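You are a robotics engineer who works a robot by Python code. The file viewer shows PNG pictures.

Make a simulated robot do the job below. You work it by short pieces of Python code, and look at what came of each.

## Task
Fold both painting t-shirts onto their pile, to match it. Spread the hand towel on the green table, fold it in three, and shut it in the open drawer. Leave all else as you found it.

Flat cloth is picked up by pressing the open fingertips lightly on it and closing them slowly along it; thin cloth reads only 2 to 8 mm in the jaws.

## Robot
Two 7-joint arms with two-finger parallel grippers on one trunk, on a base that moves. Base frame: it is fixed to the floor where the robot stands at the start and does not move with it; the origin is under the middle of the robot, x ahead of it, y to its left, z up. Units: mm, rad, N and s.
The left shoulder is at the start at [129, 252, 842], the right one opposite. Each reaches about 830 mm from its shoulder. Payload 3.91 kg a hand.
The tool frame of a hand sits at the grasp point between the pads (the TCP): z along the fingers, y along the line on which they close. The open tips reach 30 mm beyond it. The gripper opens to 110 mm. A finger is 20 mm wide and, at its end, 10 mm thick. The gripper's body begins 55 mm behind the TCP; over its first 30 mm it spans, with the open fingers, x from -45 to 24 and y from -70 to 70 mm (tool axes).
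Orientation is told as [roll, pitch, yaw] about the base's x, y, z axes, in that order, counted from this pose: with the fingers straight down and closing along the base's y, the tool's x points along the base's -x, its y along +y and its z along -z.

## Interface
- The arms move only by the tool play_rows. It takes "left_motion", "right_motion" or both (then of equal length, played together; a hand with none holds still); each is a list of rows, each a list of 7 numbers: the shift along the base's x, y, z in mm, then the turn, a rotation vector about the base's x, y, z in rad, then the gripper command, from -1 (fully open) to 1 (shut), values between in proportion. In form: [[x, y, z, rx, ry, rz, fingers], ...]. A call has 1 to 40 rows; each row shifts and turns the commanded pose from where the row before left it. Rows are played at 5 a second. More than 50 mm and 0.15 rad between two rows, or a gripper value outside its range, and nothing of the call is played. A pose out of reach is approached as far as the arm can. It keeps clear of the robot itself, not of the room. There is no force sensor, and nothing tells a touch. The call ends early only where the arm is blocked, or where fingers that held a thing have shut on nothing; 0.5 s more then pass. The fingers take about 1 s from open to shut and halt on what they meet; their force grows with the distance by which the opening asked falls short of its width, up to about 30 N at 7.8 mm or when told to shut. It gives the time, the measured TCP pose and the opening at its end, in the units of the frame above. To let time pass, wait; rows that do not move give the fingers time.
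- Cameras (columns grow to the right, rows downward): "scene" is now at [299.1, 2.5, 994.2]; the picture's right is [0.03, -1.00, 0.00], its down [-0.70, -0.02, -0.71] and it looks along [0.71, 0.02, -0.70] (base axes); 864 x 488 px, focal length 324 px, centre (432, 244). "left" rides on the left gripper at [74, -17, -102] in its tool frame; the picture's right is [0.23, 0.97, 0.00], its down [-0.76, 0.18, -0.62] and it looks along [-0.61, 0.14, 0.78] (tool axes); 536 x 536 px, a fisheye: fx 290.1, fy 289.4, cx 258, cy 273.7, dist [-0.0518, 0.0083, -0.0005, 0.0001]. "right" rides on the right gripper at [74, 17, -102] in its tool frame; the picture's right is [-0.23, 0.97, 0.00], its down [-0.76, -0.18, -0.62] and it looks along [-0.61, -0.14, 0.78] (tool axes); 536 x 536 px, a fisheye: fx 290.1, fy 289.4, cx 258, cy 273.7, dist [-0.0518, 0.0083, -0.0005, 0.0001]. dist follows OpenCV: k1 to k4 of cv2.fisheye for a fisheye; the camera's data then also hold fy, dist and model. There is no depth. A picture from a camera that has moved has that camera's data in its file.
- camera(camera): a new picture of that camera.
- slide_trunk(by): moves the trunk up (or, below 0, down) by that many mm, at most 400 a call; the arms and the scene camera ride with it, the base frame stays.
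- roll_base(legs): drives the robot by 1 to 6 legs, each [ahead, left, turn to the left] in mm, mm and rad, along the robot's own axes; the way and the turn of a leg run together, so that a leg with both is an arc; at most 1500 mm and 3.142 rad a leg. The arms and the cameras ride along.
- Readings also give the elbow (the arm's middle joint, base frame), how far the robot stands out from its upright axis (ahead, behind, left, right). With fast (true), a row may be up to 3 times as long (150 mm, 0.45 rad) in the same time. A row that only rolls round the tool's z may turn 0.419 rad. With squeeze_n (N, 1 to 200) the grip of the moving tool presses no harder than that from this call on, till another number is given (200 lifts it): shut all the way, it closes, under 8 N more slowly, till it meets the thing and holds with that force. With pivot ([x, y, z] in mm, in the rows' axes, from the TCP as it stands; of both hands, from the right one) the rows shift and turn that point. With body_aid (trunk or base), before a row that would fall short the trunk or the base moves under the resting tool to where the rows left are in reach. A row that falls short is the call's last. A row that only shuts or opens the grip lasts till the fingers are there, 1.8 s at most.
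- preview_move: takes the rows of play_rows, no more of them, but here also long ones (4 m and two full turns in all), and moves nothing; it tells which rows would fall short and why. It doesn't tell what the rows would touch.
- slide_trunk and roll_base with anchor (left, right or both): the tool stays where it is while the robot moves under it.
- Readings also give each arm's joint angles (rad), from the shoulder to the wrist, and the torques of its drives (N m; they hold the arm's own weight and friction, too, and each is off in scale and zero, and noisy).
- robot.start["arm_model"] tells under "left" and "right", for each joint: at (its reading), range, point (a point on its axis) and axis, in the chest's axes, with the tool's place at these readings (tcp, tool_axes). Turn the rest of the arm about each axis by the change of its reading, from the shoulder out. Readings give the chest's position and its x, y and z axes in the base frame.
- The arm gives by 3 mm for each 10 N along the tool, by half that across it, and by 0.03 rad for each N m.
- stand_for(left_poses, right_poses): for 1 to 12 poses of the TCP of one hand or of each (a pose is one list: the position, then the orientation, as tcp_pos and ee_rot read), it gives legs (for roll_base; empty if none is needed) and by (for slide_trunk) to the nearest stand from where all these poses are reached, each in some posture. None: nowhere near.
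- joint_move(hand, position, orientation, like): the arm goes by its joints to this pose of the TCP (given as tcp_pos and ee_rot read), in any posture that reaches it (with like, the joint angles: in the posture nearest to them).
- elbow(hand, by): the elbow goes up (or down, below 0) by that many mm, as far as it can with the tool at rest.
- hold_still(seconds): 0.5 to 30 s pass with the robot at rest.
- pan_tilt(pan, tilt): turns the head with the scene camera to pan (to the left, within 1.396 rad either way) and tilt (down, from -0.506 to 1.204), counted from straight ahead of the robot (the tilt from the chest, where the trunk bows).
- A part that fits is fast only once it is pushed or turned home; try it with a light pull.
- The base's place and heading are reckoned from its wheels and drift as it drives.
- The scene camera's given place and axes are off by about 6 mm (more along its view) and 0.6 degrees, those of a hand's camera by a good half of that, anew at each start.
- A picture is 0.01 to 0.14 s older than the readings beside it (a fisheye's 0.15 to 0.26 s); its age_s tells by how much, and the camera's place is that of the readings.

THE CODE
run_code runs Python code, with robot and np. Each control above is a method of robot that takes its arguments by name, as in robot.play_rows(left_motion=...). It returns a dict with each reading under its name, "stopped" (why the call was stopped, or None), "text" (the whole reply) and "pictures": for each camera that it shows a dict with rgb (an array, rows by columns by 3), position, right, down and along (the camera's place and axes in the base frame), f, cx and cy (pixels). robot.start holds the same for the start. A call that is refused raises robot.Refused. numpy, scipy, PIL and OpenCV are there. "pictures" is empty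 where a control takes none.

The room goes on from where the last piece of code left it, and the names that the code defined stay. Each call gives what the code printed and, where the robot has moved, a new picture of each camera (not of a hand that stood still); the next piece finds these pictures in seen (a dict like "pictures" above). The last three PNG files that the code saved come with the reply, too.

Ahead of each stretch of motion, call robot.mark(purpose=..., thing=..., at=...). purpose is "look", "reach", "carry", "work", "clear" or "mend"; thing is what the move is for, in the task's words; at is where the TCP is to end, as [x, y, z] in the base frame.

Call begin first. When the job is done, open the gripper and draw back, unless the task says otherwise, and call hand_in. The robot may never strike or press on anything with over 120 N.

Request:
begin()

```text
The code runs in /workdir/runs/start0.
time: 0.0
left_tcp_pos: [548.3, 244.5, 927.1]
left_ee_rot: [0.003, -0.005, 0.005]
left_opening: 109.9
left_joint angles: [2.838, 0.716, -1.44, 1.545, 1.958, -2.018, 0.948]
left_joint torques: [14.96, -2.49, 6.6, -0.3, 0.04, -0.07, -0.2]
left_elbow: [365.0, 447.8, 974.0]
right_tcp_pos: [532.5, -199.2, 969.4]
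right_ee_rot: [0.0, 0.0, -0.009]
right_opening: 109.9
right_joint angles: [2.953, 0.595, -1.485, 1.466, 2.072, -2.025, 1.019]
right_joint torques: [15.99, -1.76, 7.51, -1.14, -0.16, 0.19, -0.16]
right_elbow: [367.0, -414.0, 1012.0]
trunk travel left (down, up): [-111.0, 403.0]
robot x, y, heading: [-3.1, 0.6, -0.003]
stands out: [600.0, 320.0, 520.0, 480.0]
chest position: [114.2, 0.1, 856.4]
chest axes: [[0.716, 0.0, -0.6981], [0.0, 1.0, 0.0], [0.6981, 0.0, 0.716]]
head pan, tilt: [0.03, 0.778]
at 0 s; pictures: scene, right, left
```

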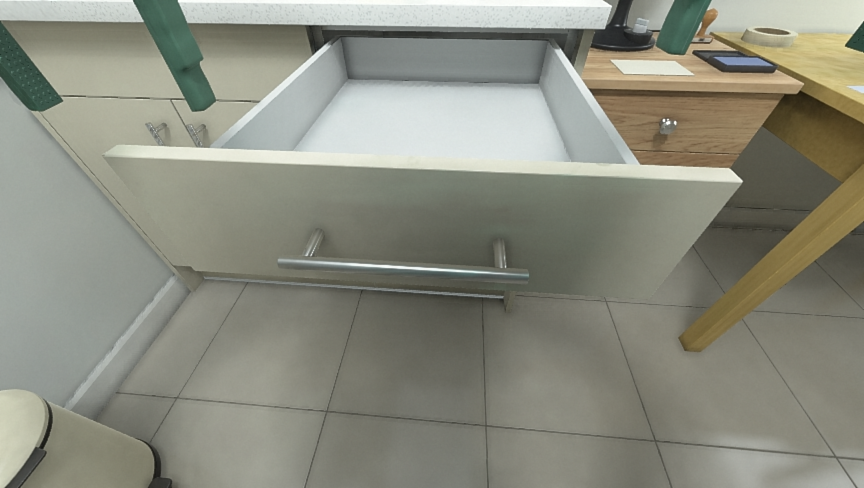

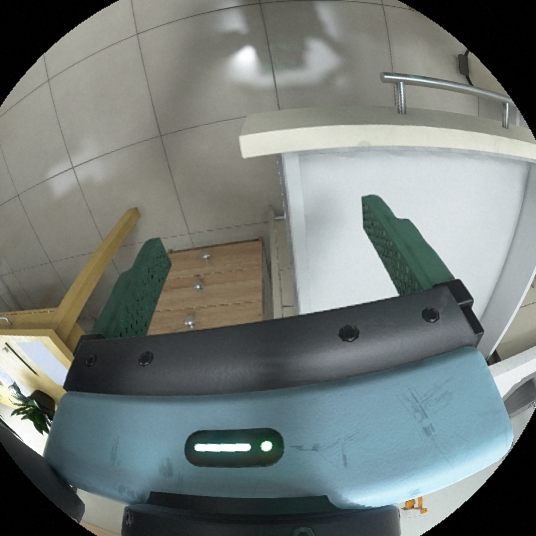

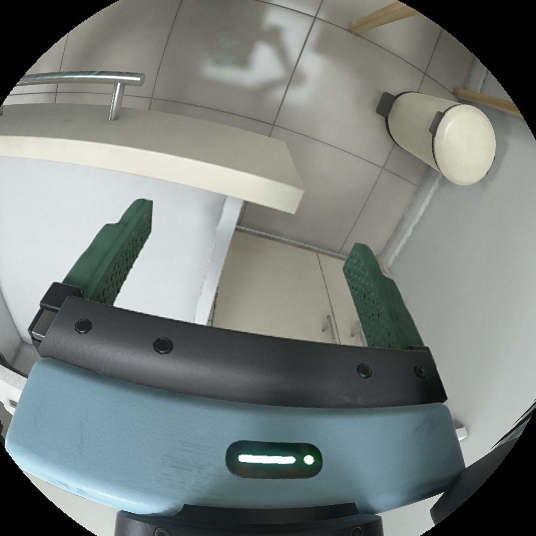

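```python
import json
for k,v in robot.start.items():
    if k=='pictures':
        for c,p in v.items():
            print(c,{kk:(vv if kk!='rgb' else vv.shape) for kk,vv in p.items()})
    else: print(k, v)
print([m for m in dir(robot) if not m.startswith('_')])
import os; print(os.listdir('.'))
```

```text
stopped None
text time: 0.0
left_tcp_pos: [548.3, 244.5, 927.1]
left_ee_rot: [0.003, -0.005, 0.005]
left_opening: 109.9
left_joint angles: [2.838, 0.716, -1.44, 1.545, 1.958, -2.018, 0.948]
left_joint torques: [14.96, -2.49, 6.6, -0.3, 0.04, -0.07, -0.2]
left_elbow: [365.0, 447.8, 974.0]
right_tcp_pos: [532.5, -199.2, 969.4]
right_ee_rot: [0.0, 0.0, -0.009]
right_opening: 109.9
right_joint angles: [2.953, 0.595, -1.485, 1.466, 2.072, -2.025, 1.019]
right_joint torques: [15.99, -1.76, 7.51, -1.14, -0.16, 0.19, -0.16]
right_elbow: [367.0, -414.0, 1012.0]
trunk travel left (down, up): [-111.0, 403.0]
robot x, y, heading: [-3.1, 0.6, -0.003]
stands out: [600.0, 320.0, 520.0, 480.0]
chest position: [114.2, 0.1, 856.4]
chest axes: [[0.716, 0.0, -0.6981], [0.0, 1.0, 0.0], [0.6981, 0.0, 0.716]]
head pan, tilt: [0.03, 0.778]
time 0.0
left_tcp_pos [548.3, 244.5, 927.1]
left_ee_rot [0.003, -0.005, 0.005]
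left_opening 109.9
left_joint angles [2.838, 0.716, -1.44, 1.545, 1.958, -2.018, 0.948]
left_joint torques [14.96, -2.49, 6.6, -0.3, 0.04, -0.07, -0.2]
left_elbow [365.0, 447.8, 974.0]
right_tcp_pos [532.5, -199.2, 969.4]
right_ee_rot [0.0, 0.0, -0.009]
right_opening 109.9
right_joint angles [2.953, 0.595, -1.485, 1.466, 2.072, -2.025, 1.019]
right_joint torques [15.99, -1.76, 7.51, -1.14, -0.16, 0.19, -0.16]
right_elbow [367.0, -414.0, 1012.0]
trunk travel left (down, up) [-111.0, 403.0]
robot x, y, heading [-3.1, 0.6, -0.003]
stands out [600.0, 320.0, 520.0, 480.0]
chest position [114.2, 0.1, 856.4]
chest axes [[0.716, 0.0, -0.6981], [0.0, 1.0, 0.0], [0.6981, 0.0, 0.716]]
head pan, tilt [0.03, 0.778]
scene {'position': array([299.1,   2.5, 994.2]), 'right': array([ 0.0292, -0.9996,  0.    ]), 'down': array([-0.7014, -0.0205, -0.7124]), 'along': array([ 0.7121,  0.0208, -0.7017]), 'f': 324.0, 'cx': 432.0, 'cy': 244.0, 'age_s': 0.045, 'rgb': (488, 864, 3)}
right {'position': array([ 459.5, -181.3, 1072.2]), 'right': array([2.343e-01, 9.721e-01, 4.000e-04]), 'down': array([ 0.76  , -0.1833,  0.6235]), 'along': array([ 0.6062, -0.1458, -0.7818]), 'f': 290.1, 'cx': 258.0, 'cy': 273.7, 'fy': 289.4, 'dist': array([-0.0518,  0.0083, -0.0005,  0.0001]), 'model': 'fisheye', 'age_s': 0.222, 'rgb': (536, 536, 3)}
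left {'position': array([ 474.8,  226.4, 1028.3]), 'right': array([-0.2351,  0.972 ,  0.0014]), 'down': array([0.7562, 0.182 , 0.6286]), 'along': array([ 0.6107,  0.1489, -0.7777]), 'f': 290.1, 'cx': 258.0, 'cy': 273.7, 'fy': 289.4, 'dist': array([-0.0518,  0.0083, -0.0005,  0.0001]), 'model': 'fisheye', 'age_s': 0.241, 'rgb': (536, 536, 3)}
arm_model {'left': {'at': [2.83738, 0.71593, -1.44059, 1.54427, 1.95808, -2.01708, 0.94719], 'range': [[-1.15192, 2.96706], [-0.40143, 2.56563], [-2.56563, 2.56563], [0.03491, 2.51327], [-2.86234, 2.86234], [-2.00713, 2.00713], [-3.00197, 3.00197]], 'point': [[20.0, 182.0, 0.0], [20.0, 252.0, 0.0], [42.6, 317.5, 71.9], [97.4, 448.0, 259.4], [111.6, 396.4, 347.1], [127.7, 243.9, 488.9], [166.3, 244.0, 449.7]], 'axis': [[0.0, -1.0, 0.0], [-0.9541, 0.0, 0.2996], [-0.226, -0.6563, -0.7199], [0.9715, -0.098, -0.2157], [-0.077, 0.7304, -0.6786], [-0.5744, -0.5888, -0.5686], [-0.7019, -0.0031, 0.7123]], 'slides': [False, False, False, False, False, False, False], 'tcp': [261.1, 244.4, 353.6], 'tool_axes': [[-0.7122, -0.006, -0.7019], [-0.0065, 1.0, -0.002], [0.7019, 0.0031, -0.7123]]}, 'right': {'at': [2.9538, 0.59551, -1.48545, 1.46573, 2.07153, -2.02371, 1.0198], 'range': [[-1.15192, 2.96706], [-0.40143, 2.56563], [-2.56563, 2.56563], [0.03491, 2.51327], [-2.86234, 2.86234], [-2.00713, 2.00713], [-3.00197, 3.00197]], 'point': [[20.0, -182.0, 0.0], [20.0, -252.0, 0.0], [35.4, -308.0, 81.2], [72.0, -413.9, 287.6], [80.2, -358.4, 373.7], [87.8, -199.3, 508.9], [126.2, -199.3, 469.5]], 'axis': [[0.0, -1.0, 0.0], [0.9824, 0.0, -0.1866], [0.1545, -0.5609, 0.8134], [-0.9878, -0.0706, 0.139], [0.0366, 0.7616, 0.6471], [0.6071, -0.5313, 0.5909], [0.6977, 0.0005, -0.7163]], 'slides': [False, False, False, False, False, False, False], 'tcp': [220.4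, -199.2, 372.8], 'tool_axes': [[-0.7163, 0.0091, -0.6977], [0.0062, 1.0, 0.0067], [0.6977, 0.0005, -0.7163]]}}
['Refused', 'start']
['now.json', '.link', '.new', '.mark', '.shown', 'printed.txt', 'pics']
at 0 s; pictures: none, as the robot has not moved
```

```python
from PIL import Image
import cv2
def save(p,name,scale=1):
    im=Image.fromarray(p['rgb'] if isinstance(p,dict) else p)
    if scale!=1: im=im.resize((int(im.width*scale),int(im.height*scale)),Image.LANCZOS)
    im.save(name)
PICS={}
robot.mark(purpose="look",thing="green table and t-shirts",at=[532,-199,969])
r=robot.pan_tilt(pan=-1.39,tilt=0.35)
print(r['text']); print(r['pictures'].keys())
PICS['r1']=r['pictures']['scene']
```

```text
time: 1.9
left_tcp_pos: [548.3, 244.5, 927.1]
left_ee_rot: [0.003, -0.005, 0.005]
left_opening: 109.9
left_joint angles: [2.838, 0.716, -1.44, 1.545, 1.958, -2.018, 0.948]
left_joint torques: [15.48, -2.13, 5.37, -0.67, -0.01, -0.17, -0.24]
left_elbow: [365.0, 447.8, 974.0]
right_tcp_pos: [532.5, -199.2, 969.4]
right_ee_rot: [0.0, 0.0, -0.009]
right_opening: 109.9
right_joint angles: [2.953, 0.595, -1.485, 1.466, 2.072, -2.025, 1.019]
right_joint torques: [15.94, -1.45, 7.75, -1.53, -0.25, 0.14, -0.21]
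right_elbow: [367.0, -414.0, 1012.0]
trunk travel left (down, up): [-111.0, 403.0]
robot x, y, heading: [-3.1, 0.6, -0.003]
stands out: [600.0, 320.0, 520.0, 480.0]
chest position: [114.3, 0.1, 856.4]
chest axes: [[0.716, 0.0, -0.6981], [0.0, 1.0, 0.0], [0.6981, 0.0, 0.716]]
head pan, tilt: [-1.388, 0.353]
dict_keys([])
Traceback (most recent call last):
  File "code2", line 12, in <module>
    PICS['r1']=r['pictures']['scene']
               ~~~~~~~~~~~~~^^^^^^^^^
KeyError: 'scene'
at 2 s; pictures: scene
```

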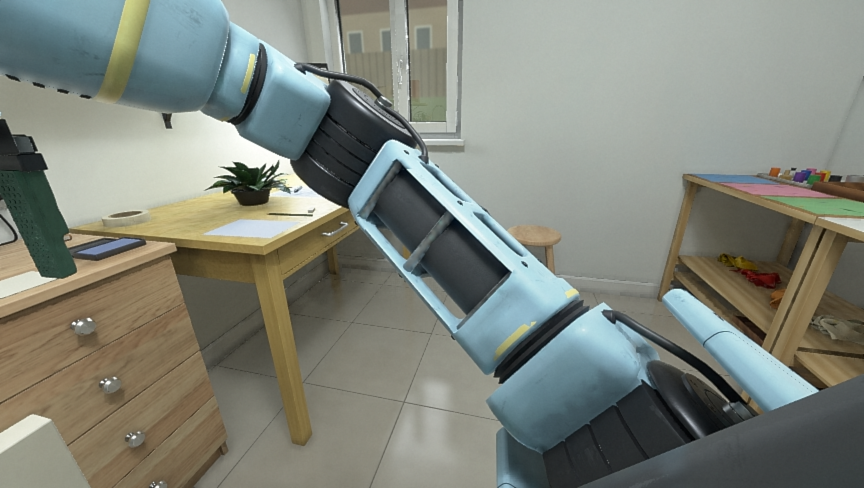

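```python
PICS['r1']=seen['scene']
r=robot.pan_tilt(pan=1.39,tilt=0.35)
r=robot.camera(camera='scene')
PICS['l1']=r['pictures']['scene']
print({k:v for k,v in PICS['l1'].items() if k!='rgb'})
print({k:v for k,v in PICS['r1'].items() if k!='rgb'})
```

```text
{'position': array([ 231.1,   97. , 1034.2]), 'right': array([ 0.9835, -0.1807,  0.    ]), 'down': array([-0.0621, -0.338 , -0.9391]), 'along': array([ 0.1697,  0.9236, -0.3437]), 'f': 324.0, 'cx': 432.0, 'cy': 244.0, 'age_s': 0.045}
{'position': array([ 231.3,  -97. , 1034.1]), 'right': array([-0.9833, -0.1819,  0.    ]), 'down': array([-0.0627,  0.3388, -0.9388]), 'along': array([ 0.1708, -0.9231, -0.3445]), 'f': 324.0, 'cx': 432.0, 'cy': 244.0, 'age_s': 0.028}
at 5 s; pictures: scene
```

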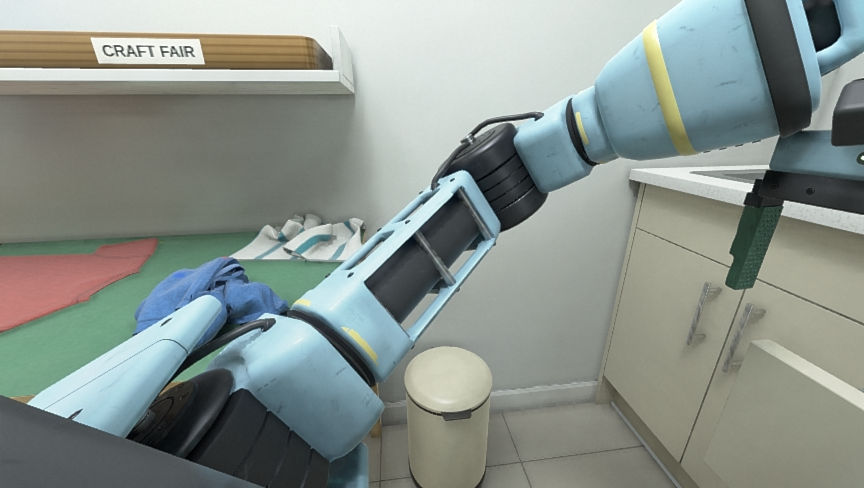

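```python
from scipy.spatial.transform import Rotation as Rot
def ray(p,u,v):
    if p.get('model')=='fisheye':
        K=np.array([[p['f'],0,p['cx']],[0,p['fy'],p['cy']],[0,0,1.]])
        xd=(u-p['cx'])/p['f']; yd=(v-p['cy'])/p['fy']
        td=np.hypot(xd,yd); k=p['dist']; t=td
        for i in range(30):
            t=td/(1+k[0]*t**2+k[1]*t**4+k[2]*t**6+k[3]*t**8)
        s=np.sin(t)/max(td,1e-9)
        d=np.array(p['right'])*xd*s+np.array(p['down'])*yd*s+np.array(p['along'])*np.cos(t)
    else:
        d=np.array(p['along'])+np.array(p['right'])*(u-p['cx'])/p['f']+np.array(p['down'])*(v-p['cy'])/p['f']
    return d/np.linalg.norm(d)
def onz(p,u,v,z):
    d=ray(p,u,v); o=np.array(p['position'])
    return o+d*(z-o[2])/d[2]
def proj(p,P):
    P=np.asarray(P,float); q=P-np.array(p['position'])
    x=q@np.array(p['right']); y=q@np.array(p['down']); z=q@np.array(p['along'])
    if p.get('model')=='fisheye':
        r=np.hypot(x,y); t=np.arctan2(r,z); k=p['dist']
        td=t*(1+k[0]*t**2+k[1]*t**4+k[2]*t**6+k[3]*t**8)
        s=td/np.maximum(r,1e-9)
        return np.stack([p['cx']+p['f']*x*s,p['cy']+p['fy']*y*s],-1)
    zz=np.where(z>1,z,np.nan)
    return np.stack([p['cx']+p['f']*x/zz,p['cy']+p['f']*y/zz],-1)
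def tri(*obs):
    A=np.zeros((3,3)); b=np.zeros(3)
    for p,u,v in obs:
        d=ray(p,u,v); M=np.eye(3)-np.outer(d,d); A+=M; b+=M@np.array(p['position'])
    X=np.linalg.solve(A,b)
    return X,[float(np.linalg.norm(np.cross(ray(p,u,v),X-p['position']))) for p,u,v in obs]
np.set_printoptions(precision=1,suppress=True)
S=robot.start['pictures']
print('leg front',onz(S['left'],354,31,0),'leg back',onz(S['left'],455,93,0), onz(PICS['l1'],375,435,0))
print('bin',onz(S['left'],400,120,0))
print('handle L',tri((S['scene'],279,262),(S['left'],143,78)))
print('handle R',tri((S['scene'],528,277),(S['right'],383,76)))
print('front top L',tri((S['scene'],104,155),(S['left'],305,188)))
print('front top R',tri((S['scene'],742,181),(S['right'],240,137)))
print('front back top L',tri((S['scene'],119,145),(S['left'],296,213)))
print('front back top R',tri((S['scene'],729,168),(S['right'],243,157)))
for z in (720,750,780): print(z,onz(PICS['l1'],175,385,z),onz(PICS['l1'],130,240,z))
save(S['scene'],'a.png',2)
save(PICS['l1'],'b.png',2)
```

```text
leg front [169.7 490.7   0. ] leg back [199. 967.   0.] [185.1 968.5   0. ]
bin [436.6 765.9   0. ]
handle L (array([481.8, 135.4, 792. ]), [2.8658102857939425, 2.8658102857939145])
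handle R (array([464.3, -65. , 800.8]), [3.2146492076392352, 3.214649207639148])
front top L (array([529.9, 272. , 862.4]), [2.8355632958983303, 2.835563295898415])
front top R (array([ 494.6, -203.6,  869.2]), [1.1963624554017376, 1.1963624554017969])
front back top L (array([547.5, 272. , 862.5]), [3.48623105463732, 3.486231054637334])
front back top R (array([ 510.3, -204.9,  869.5]), [0.5741419863400113, 0.5741419863399083])
720 [-35.1 481.1 720. ] [-474.9 1134.1  720. ]
750 [ -9.7 444.5 750. ] [-407.5 1035.1  750. ]
780 [ 15.7 407.8 780. ] [-340.1  936.1  780. ]
at 5 s; pictures: a.png, b.png
```

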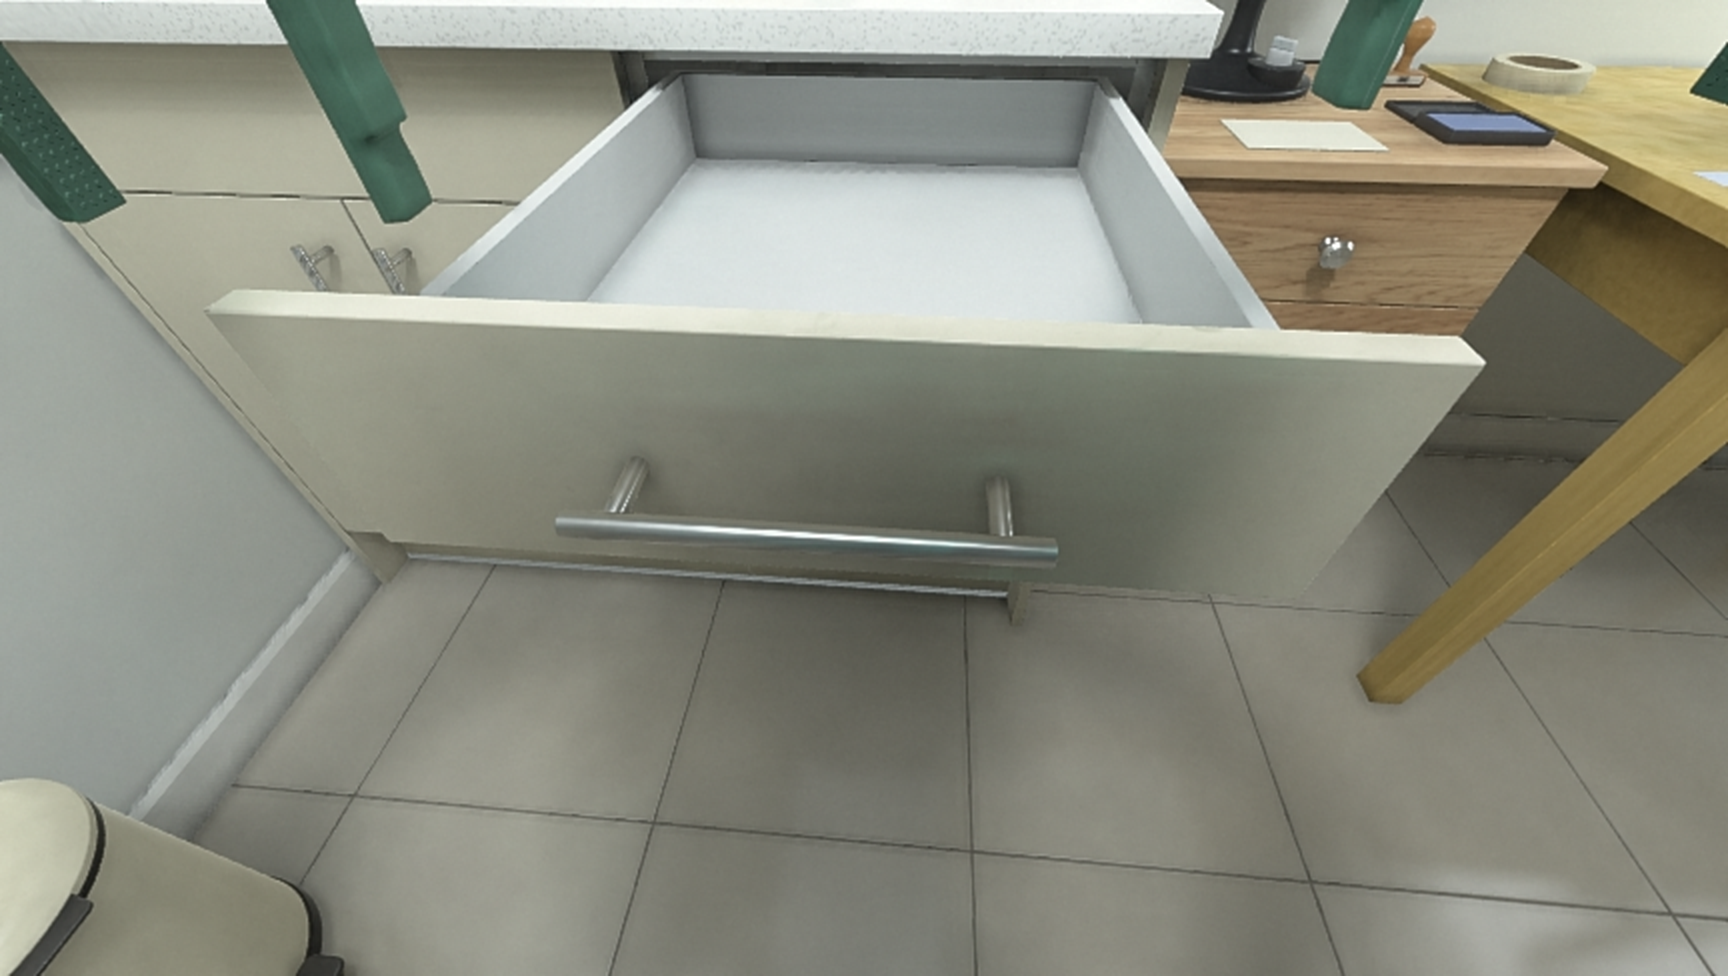

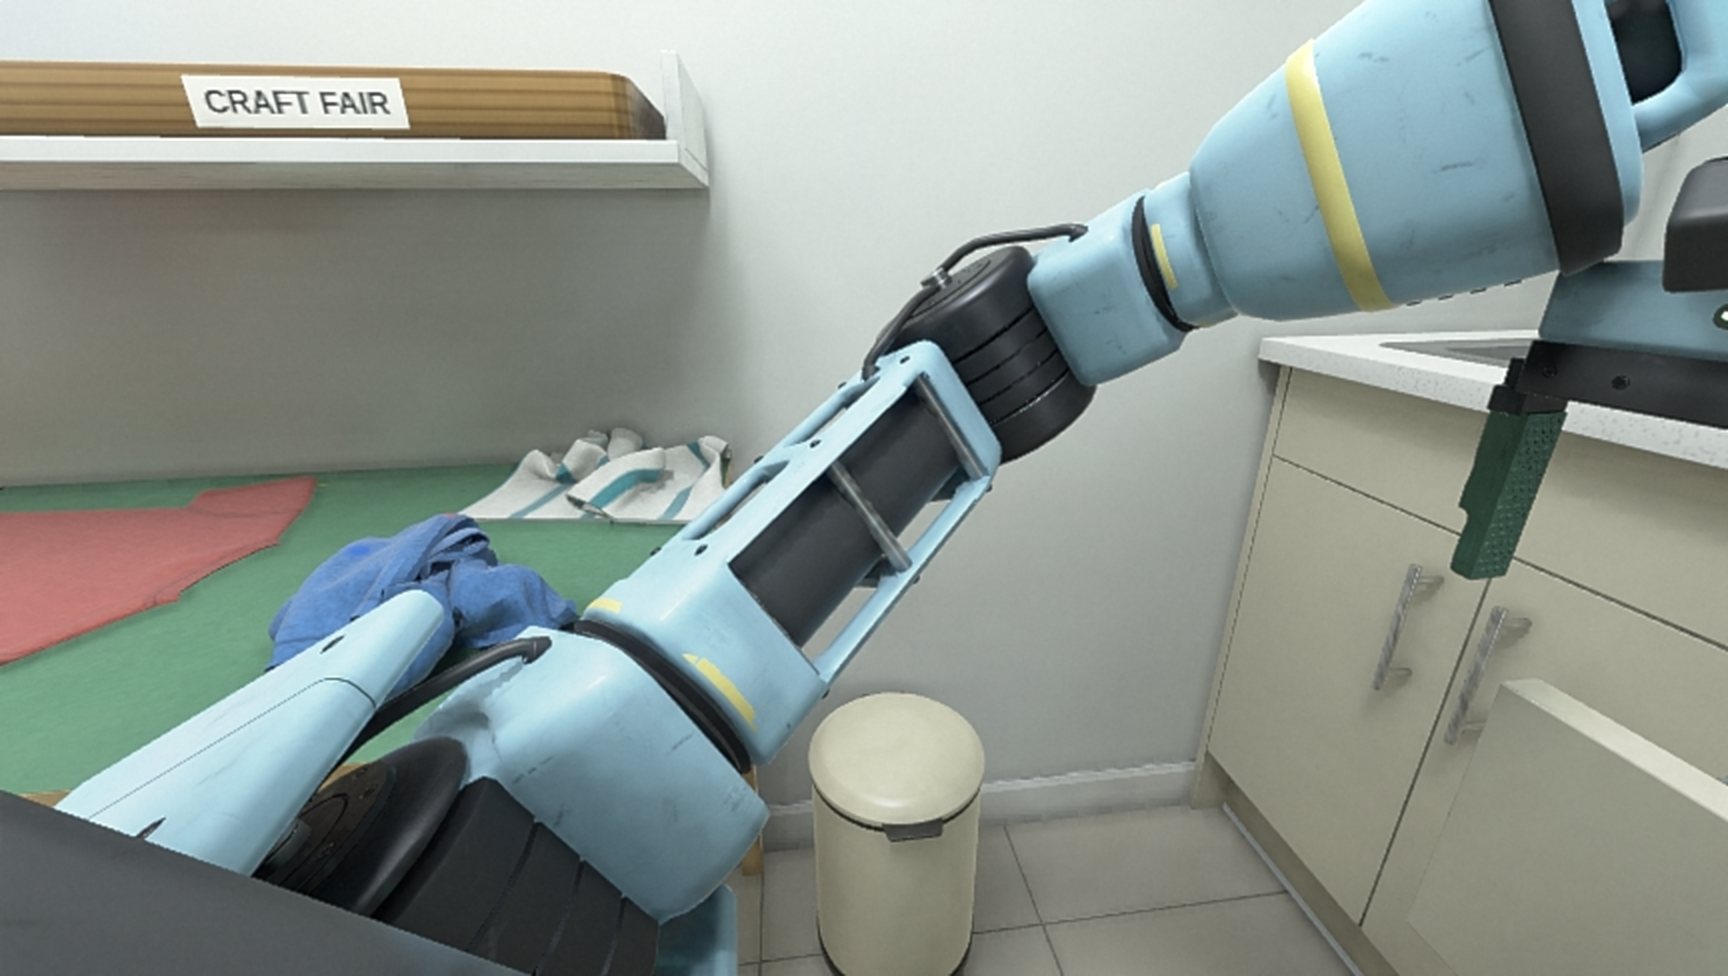

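```python
def brief(r):
    for k in ['stopped','time','left_tcp_pos','left_ee_rot','left_opening','right_tcp_pos','right_ee_rot','right_opening','robot x, y, heading','stands out','chest position','trunk travel left (down, up)','left_elbow','right_elbow','left_joint angles','right_joint angles']:
        if k in r: print(k,r[k],end=' | ')
    print()
    global R_
    R_=r
robot.mark(purpose="look",thing="green table, t-shirts and their pile",at=[50,380,1330])
r=robot.slide_trunk(by=350); print(r['text'])
r=robot.roll_base(legs=[[-280,0,1.5]]); print(r['text'])
r=robot.pan_tilt(pan=0.2,tilt=0.55); brief(r)
```

```text
time: 9.7
left_tcp_pos: [549.0, 244.4, 1275.2]
left_ee_rot: [0.003, -0.003, 0.005]
left_opening: 109.9
left_joint angles: [2.311, 0.534, -1.452, 1.154, 1.777, -2.007, 0.691]
left_joint torques: [18.4, -2.0, 5.89, 0.74, 0.11, -0.23, -0.2]
left_elbow: [316.9, 396.0, 1328.7]
right_tcp_pos: [533.5, -199.4, 1318.1]
right_ee_rot: [0.004, 0.0, -0.01]
right_opening: 109.9
right_joint angles: [2.44, 0.428, -1.55, 1.082, 1.918, -2.007, 0.747]
right_joint torques: [19.18, -0.51, 7.74, -0.42, -0.27, 0.11, -0.16]
right_elbow: [311.0, -363.0, 1368.1]
trunk travel left (down, up): [-461.0, 53.0]
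robot x, y, heading: [-3.1, 0.6, -0.003]
stands out: [600.0, 280.0, 470.0, 430.0]
chest position: [23.2, -0.2, 1211.8]
chest axes: [[0.9469, 0.0, -0.3217], [0.0, 1.0, 0.0], [0.3217, 0.0, 0.9469]]
head pan, tilt: [1.389, 0.351]
time: 13.9
left_tcp_pos: [-414.9, 379.6, 1276.8]
left_ee_rot: [0.002, -0.005, 1.543]
left_opening: 109.9
left_joint angles: [2.313, 0.536, -1.452, 1.154, 1.777, -2.009, 0.691]
left_joint torques: [18.33, -1.82, 5.47, 0.66, 0.11, -0.27, -0.24]
left_elbow: [-574.2, 152.2, 1330.1]
right_tcp_pos: [28.2, 349.6, 1319.4]
right_ee_rot: [0.002, 0.002, 1.527]
right_opening: 109.9
right_joint angles: [2.442, 0.426, -1.55, 1.079, 1.918, -2.011, 0.747]
right_joint torques: [18.7, -0.2, 7.57, -0.66, -0.16, 0.15, -0.19]
right_elbow: [184.0, 122.0, 1369.1]
trunk travel left (down, up): [-461.0, 53.0]
robot x, y, heading: [-193.2, -179.1, 1.54]
stands out: [600.0, 280.0, 470.0, 430.0]
chest position: [-187.7, -153.7, 1211.8]
chest axes: [[0.0314, 0.9462, -0.3219], [-0.9995, 0.0331, -0.0003], [0.0104, 0.3217, 0.9468]]
head pan, tilt: [1.389, 0.351]
cut short: leg 1
stopped None | time 15.7 | left_tcp_pos [-414.7, 378.7, 1277.2] | left_ee_rot [0.004, -0.005, 1.543] | left_opening 109.9 | right_tcp_pos [28.3, 348.6, 1319.6] | right_ee_rot [0.002, 0.0, 1.527] | right_opening 109.9 | robot x, y, heading [-193.2, -179.4, 1.54] | stands out [600.0, 280.0, 470.0, 430.0] | chest position [-187.7, -154.6, 1211.9] | trunk travel left (down, up) [-461.0, 53.0] | left_elbow [-574.2, 152.2, 1330.1] | right_elbow [184.0, 122.0, 1369.1] | left_joint angles [2.314, 0.536, -1.452, 1.154, 1.777, -2.009, 0.691] | right_joint angles [2.442, 0.426, -1.55, 1.079, 1.918, -2.011, 0.747] |
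at 16 s; pictures: scene, right, left
```

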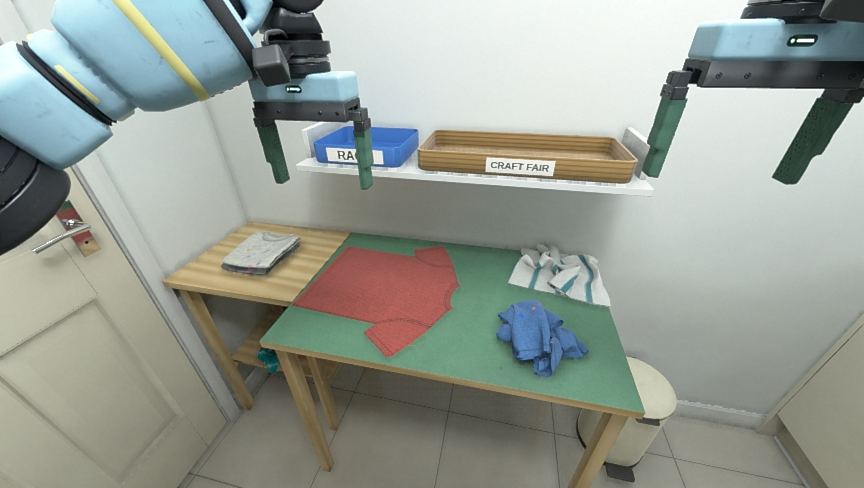

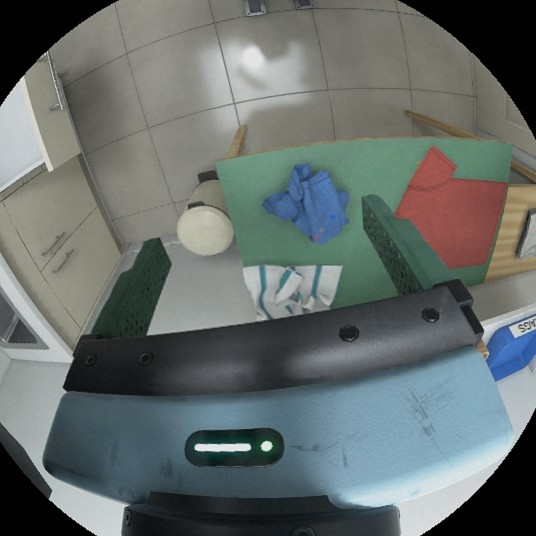

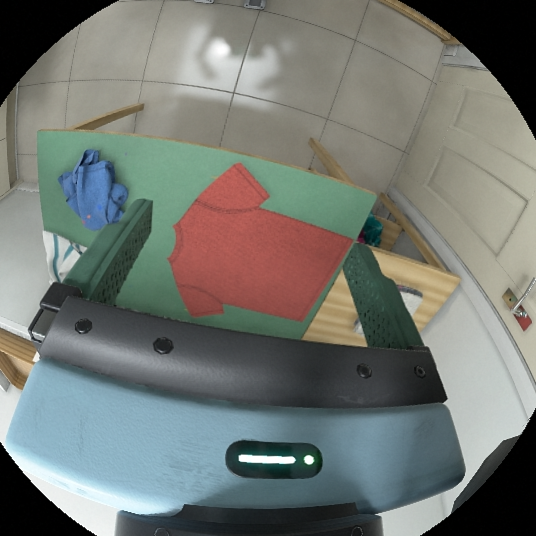

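```python
A=dict(seen); PICS['A']=A
def crop(p,box,name,scale=4):
    im=Image.fromarray(p['rgb']).crop(box); im=im.resize((im.width*scale,im.height*scale),Image.BICUBIC); im.save(name)
crop(A['scene'],(150,200,410,380),'a.png',6)
crop(A['scene'],(400,200,680,430),'b.png',5)
print('FL',tri((A['scene'],260,342),(A['left'],376,193),(A['right'],513,143)))
print('FR',tri((A['scene'],644,414),(A['left'],38,130),(A['right'],216,161)))
print('BL',tri((A['scene'],350,233),(A['left'],300,339)))
print('sleeve tip',tri((A['scene'],388,356),(A['left'],240,163),(A['right'],433,146)))
print('side FL',tri((A['scene'],163,281),(A['left'],461,277)))
```

```text
FL (array([-727.3,  485.3,  769.7]), [6.398154979705118, 3.3624308309583175, 8.629368048550923])
FR (array([152.7, 433.6, 768.7]), [5.144852238571531, 4.74147970415439, 5.119528480725497])
BL (array([-683. ,  993.6,  802.6]), [3.9818080224124976, 3.9818080224121815])
sleeve tip (array([-396.6,  492.8,  766.4]), [2.043985512179072, 1.011936224355136, 1.4081988874131885])
side FL (array([-1201.8,   669.1,   752.5]), [1.7656857291773922, 1.7656857291774413])
at 16 s; pictures: a.png, b.png
```

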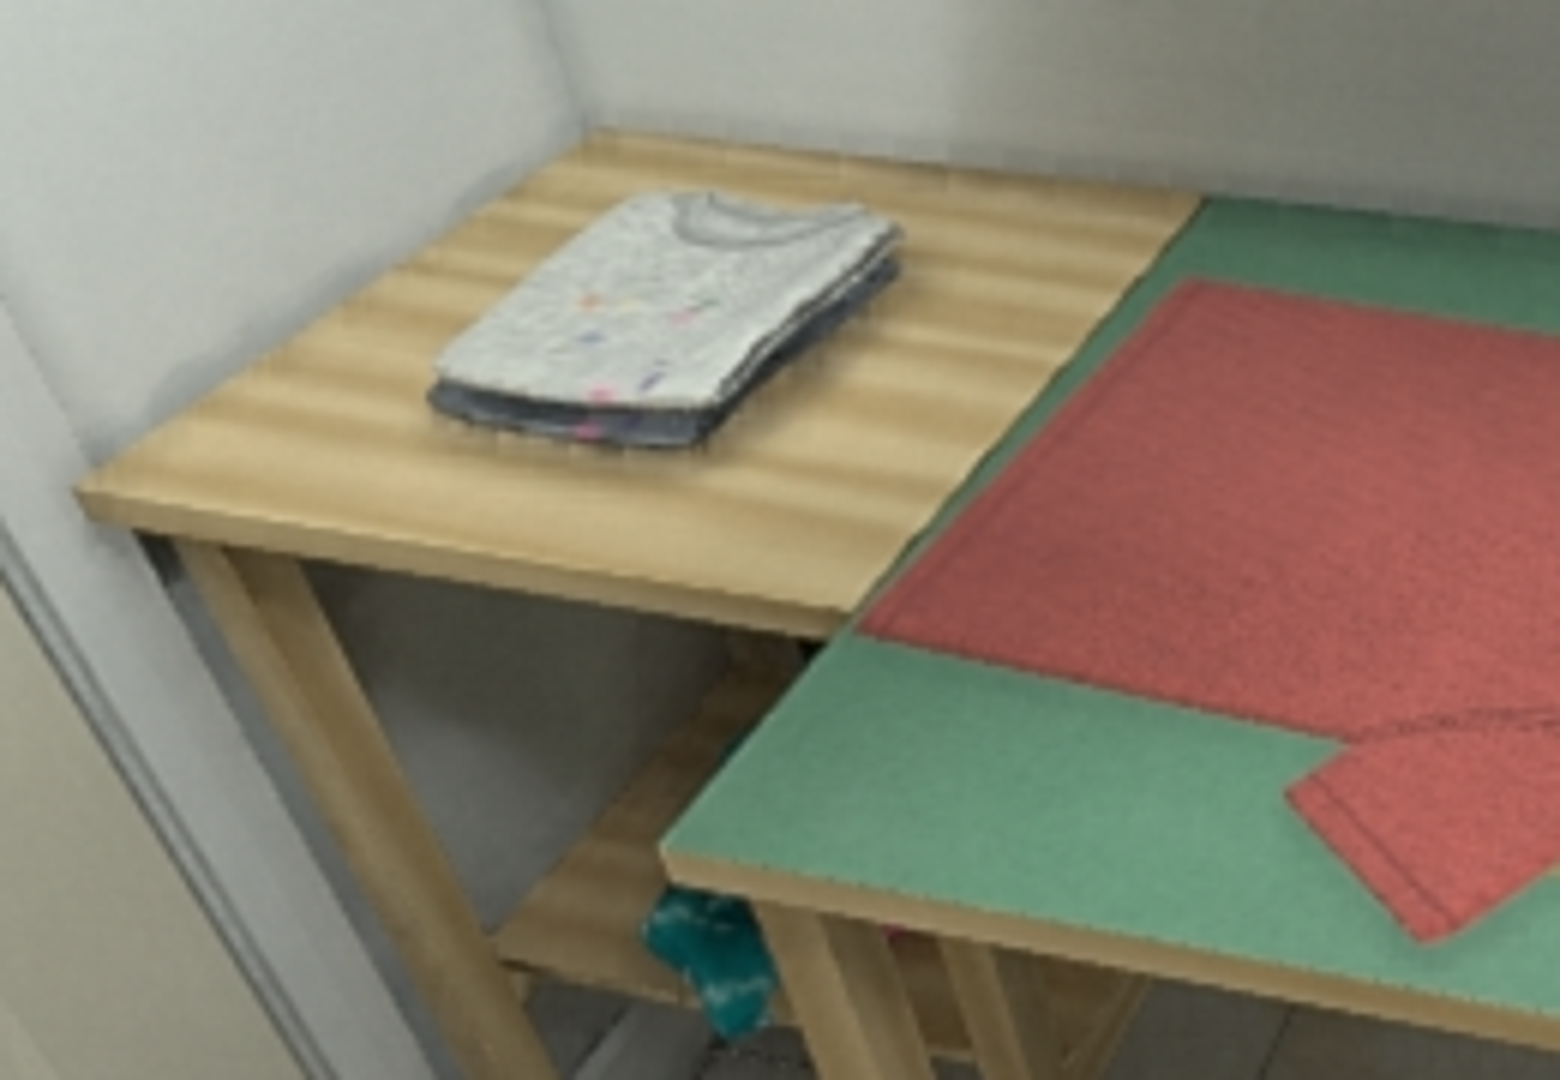

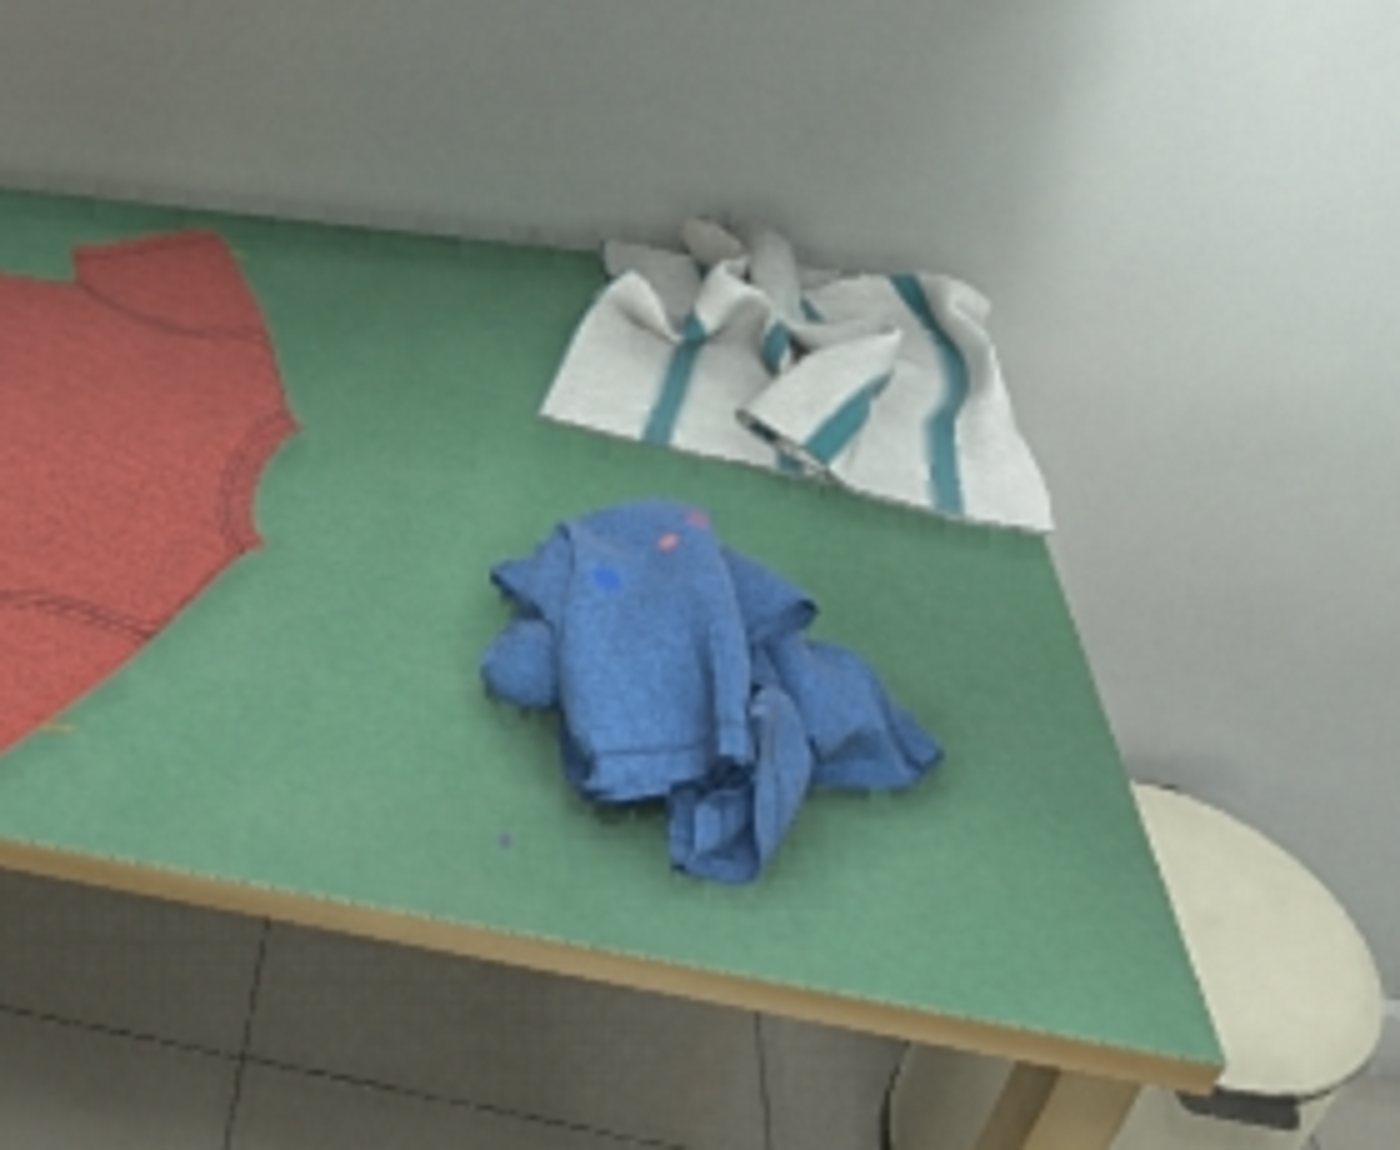

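```python
from PIL import ImageDraw
def topdown(p,z,x0,x1,y0,y1,s=1.5,name=None,grid=50,pts=None):
    W=int((x1-x0)*s);H=int((y1-y0)*s)
    xs=x0+np.arange(W)/s; ys=y1-np.arange(H)/s
    X,Y=np.meshgrid(xs,ys); P=np.stack([X,Y,np.full_like(X,z)],-1)
    uv=np.nan_to_num(proj(p,P),nan=-10).astype(np.float32)
    im=cv2.remap(p['rgb'],uv[...,0],uv[...,1],cv2.INTER_CUBIC)
    raw=im.copy()
    I=Image.fromarray(im); d=ImageDraw.Draw(I,'RGBA')
    if grid:
        for x in range(int(np.ceil(x0/grid))*grid,int(x1),grid):
            d.line([((x-x0)*s,0),((x-x0)*s,H)],fill=(255,255,0,70 if x%(2*grid)==0 else 30)); d.text(((x-x0)*s+2,2),str(x),fill=(255,255,0,255)); d.text(((x-x0)*s+2,H-12),str(x),fill=(0,0,0,255))
        for y in range(int(np.ceil(y0/grid))*grid,int(y1),grid):
            d.line([(0,(y1-y)*s),(W,(y1-y)*s)],fill=(255,255,0,70 if y%(2*grid)==0 else 30)); d.text((2,(y1-y)*s+1),str(y),fill=(255,255,0,255)); d.text((W-30,(y1-y)*s+1),str(y),fill=(0,0,0,255))
    if pts is not None:
        for q in pts:
            u=(q[0]-x0)*s; v=(y1-q[1])*s; d.ellipse([u-4,v-4,u+4,v+4],outline=(255,0,255,255),width=2)
    if name: I.save(name)
    return raw
topdown(A['scene'],765,-1300,300,350,1200,1.1,'a.png');
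topdown(A['left'],765,-1300,300,350,1200,1.1,'b.png');
topdown(A['right'],765,-1300,300,350,1200,1.1,'c.png');
```

```text
at 16 s; pictures: a.png, b.png, c.png
```

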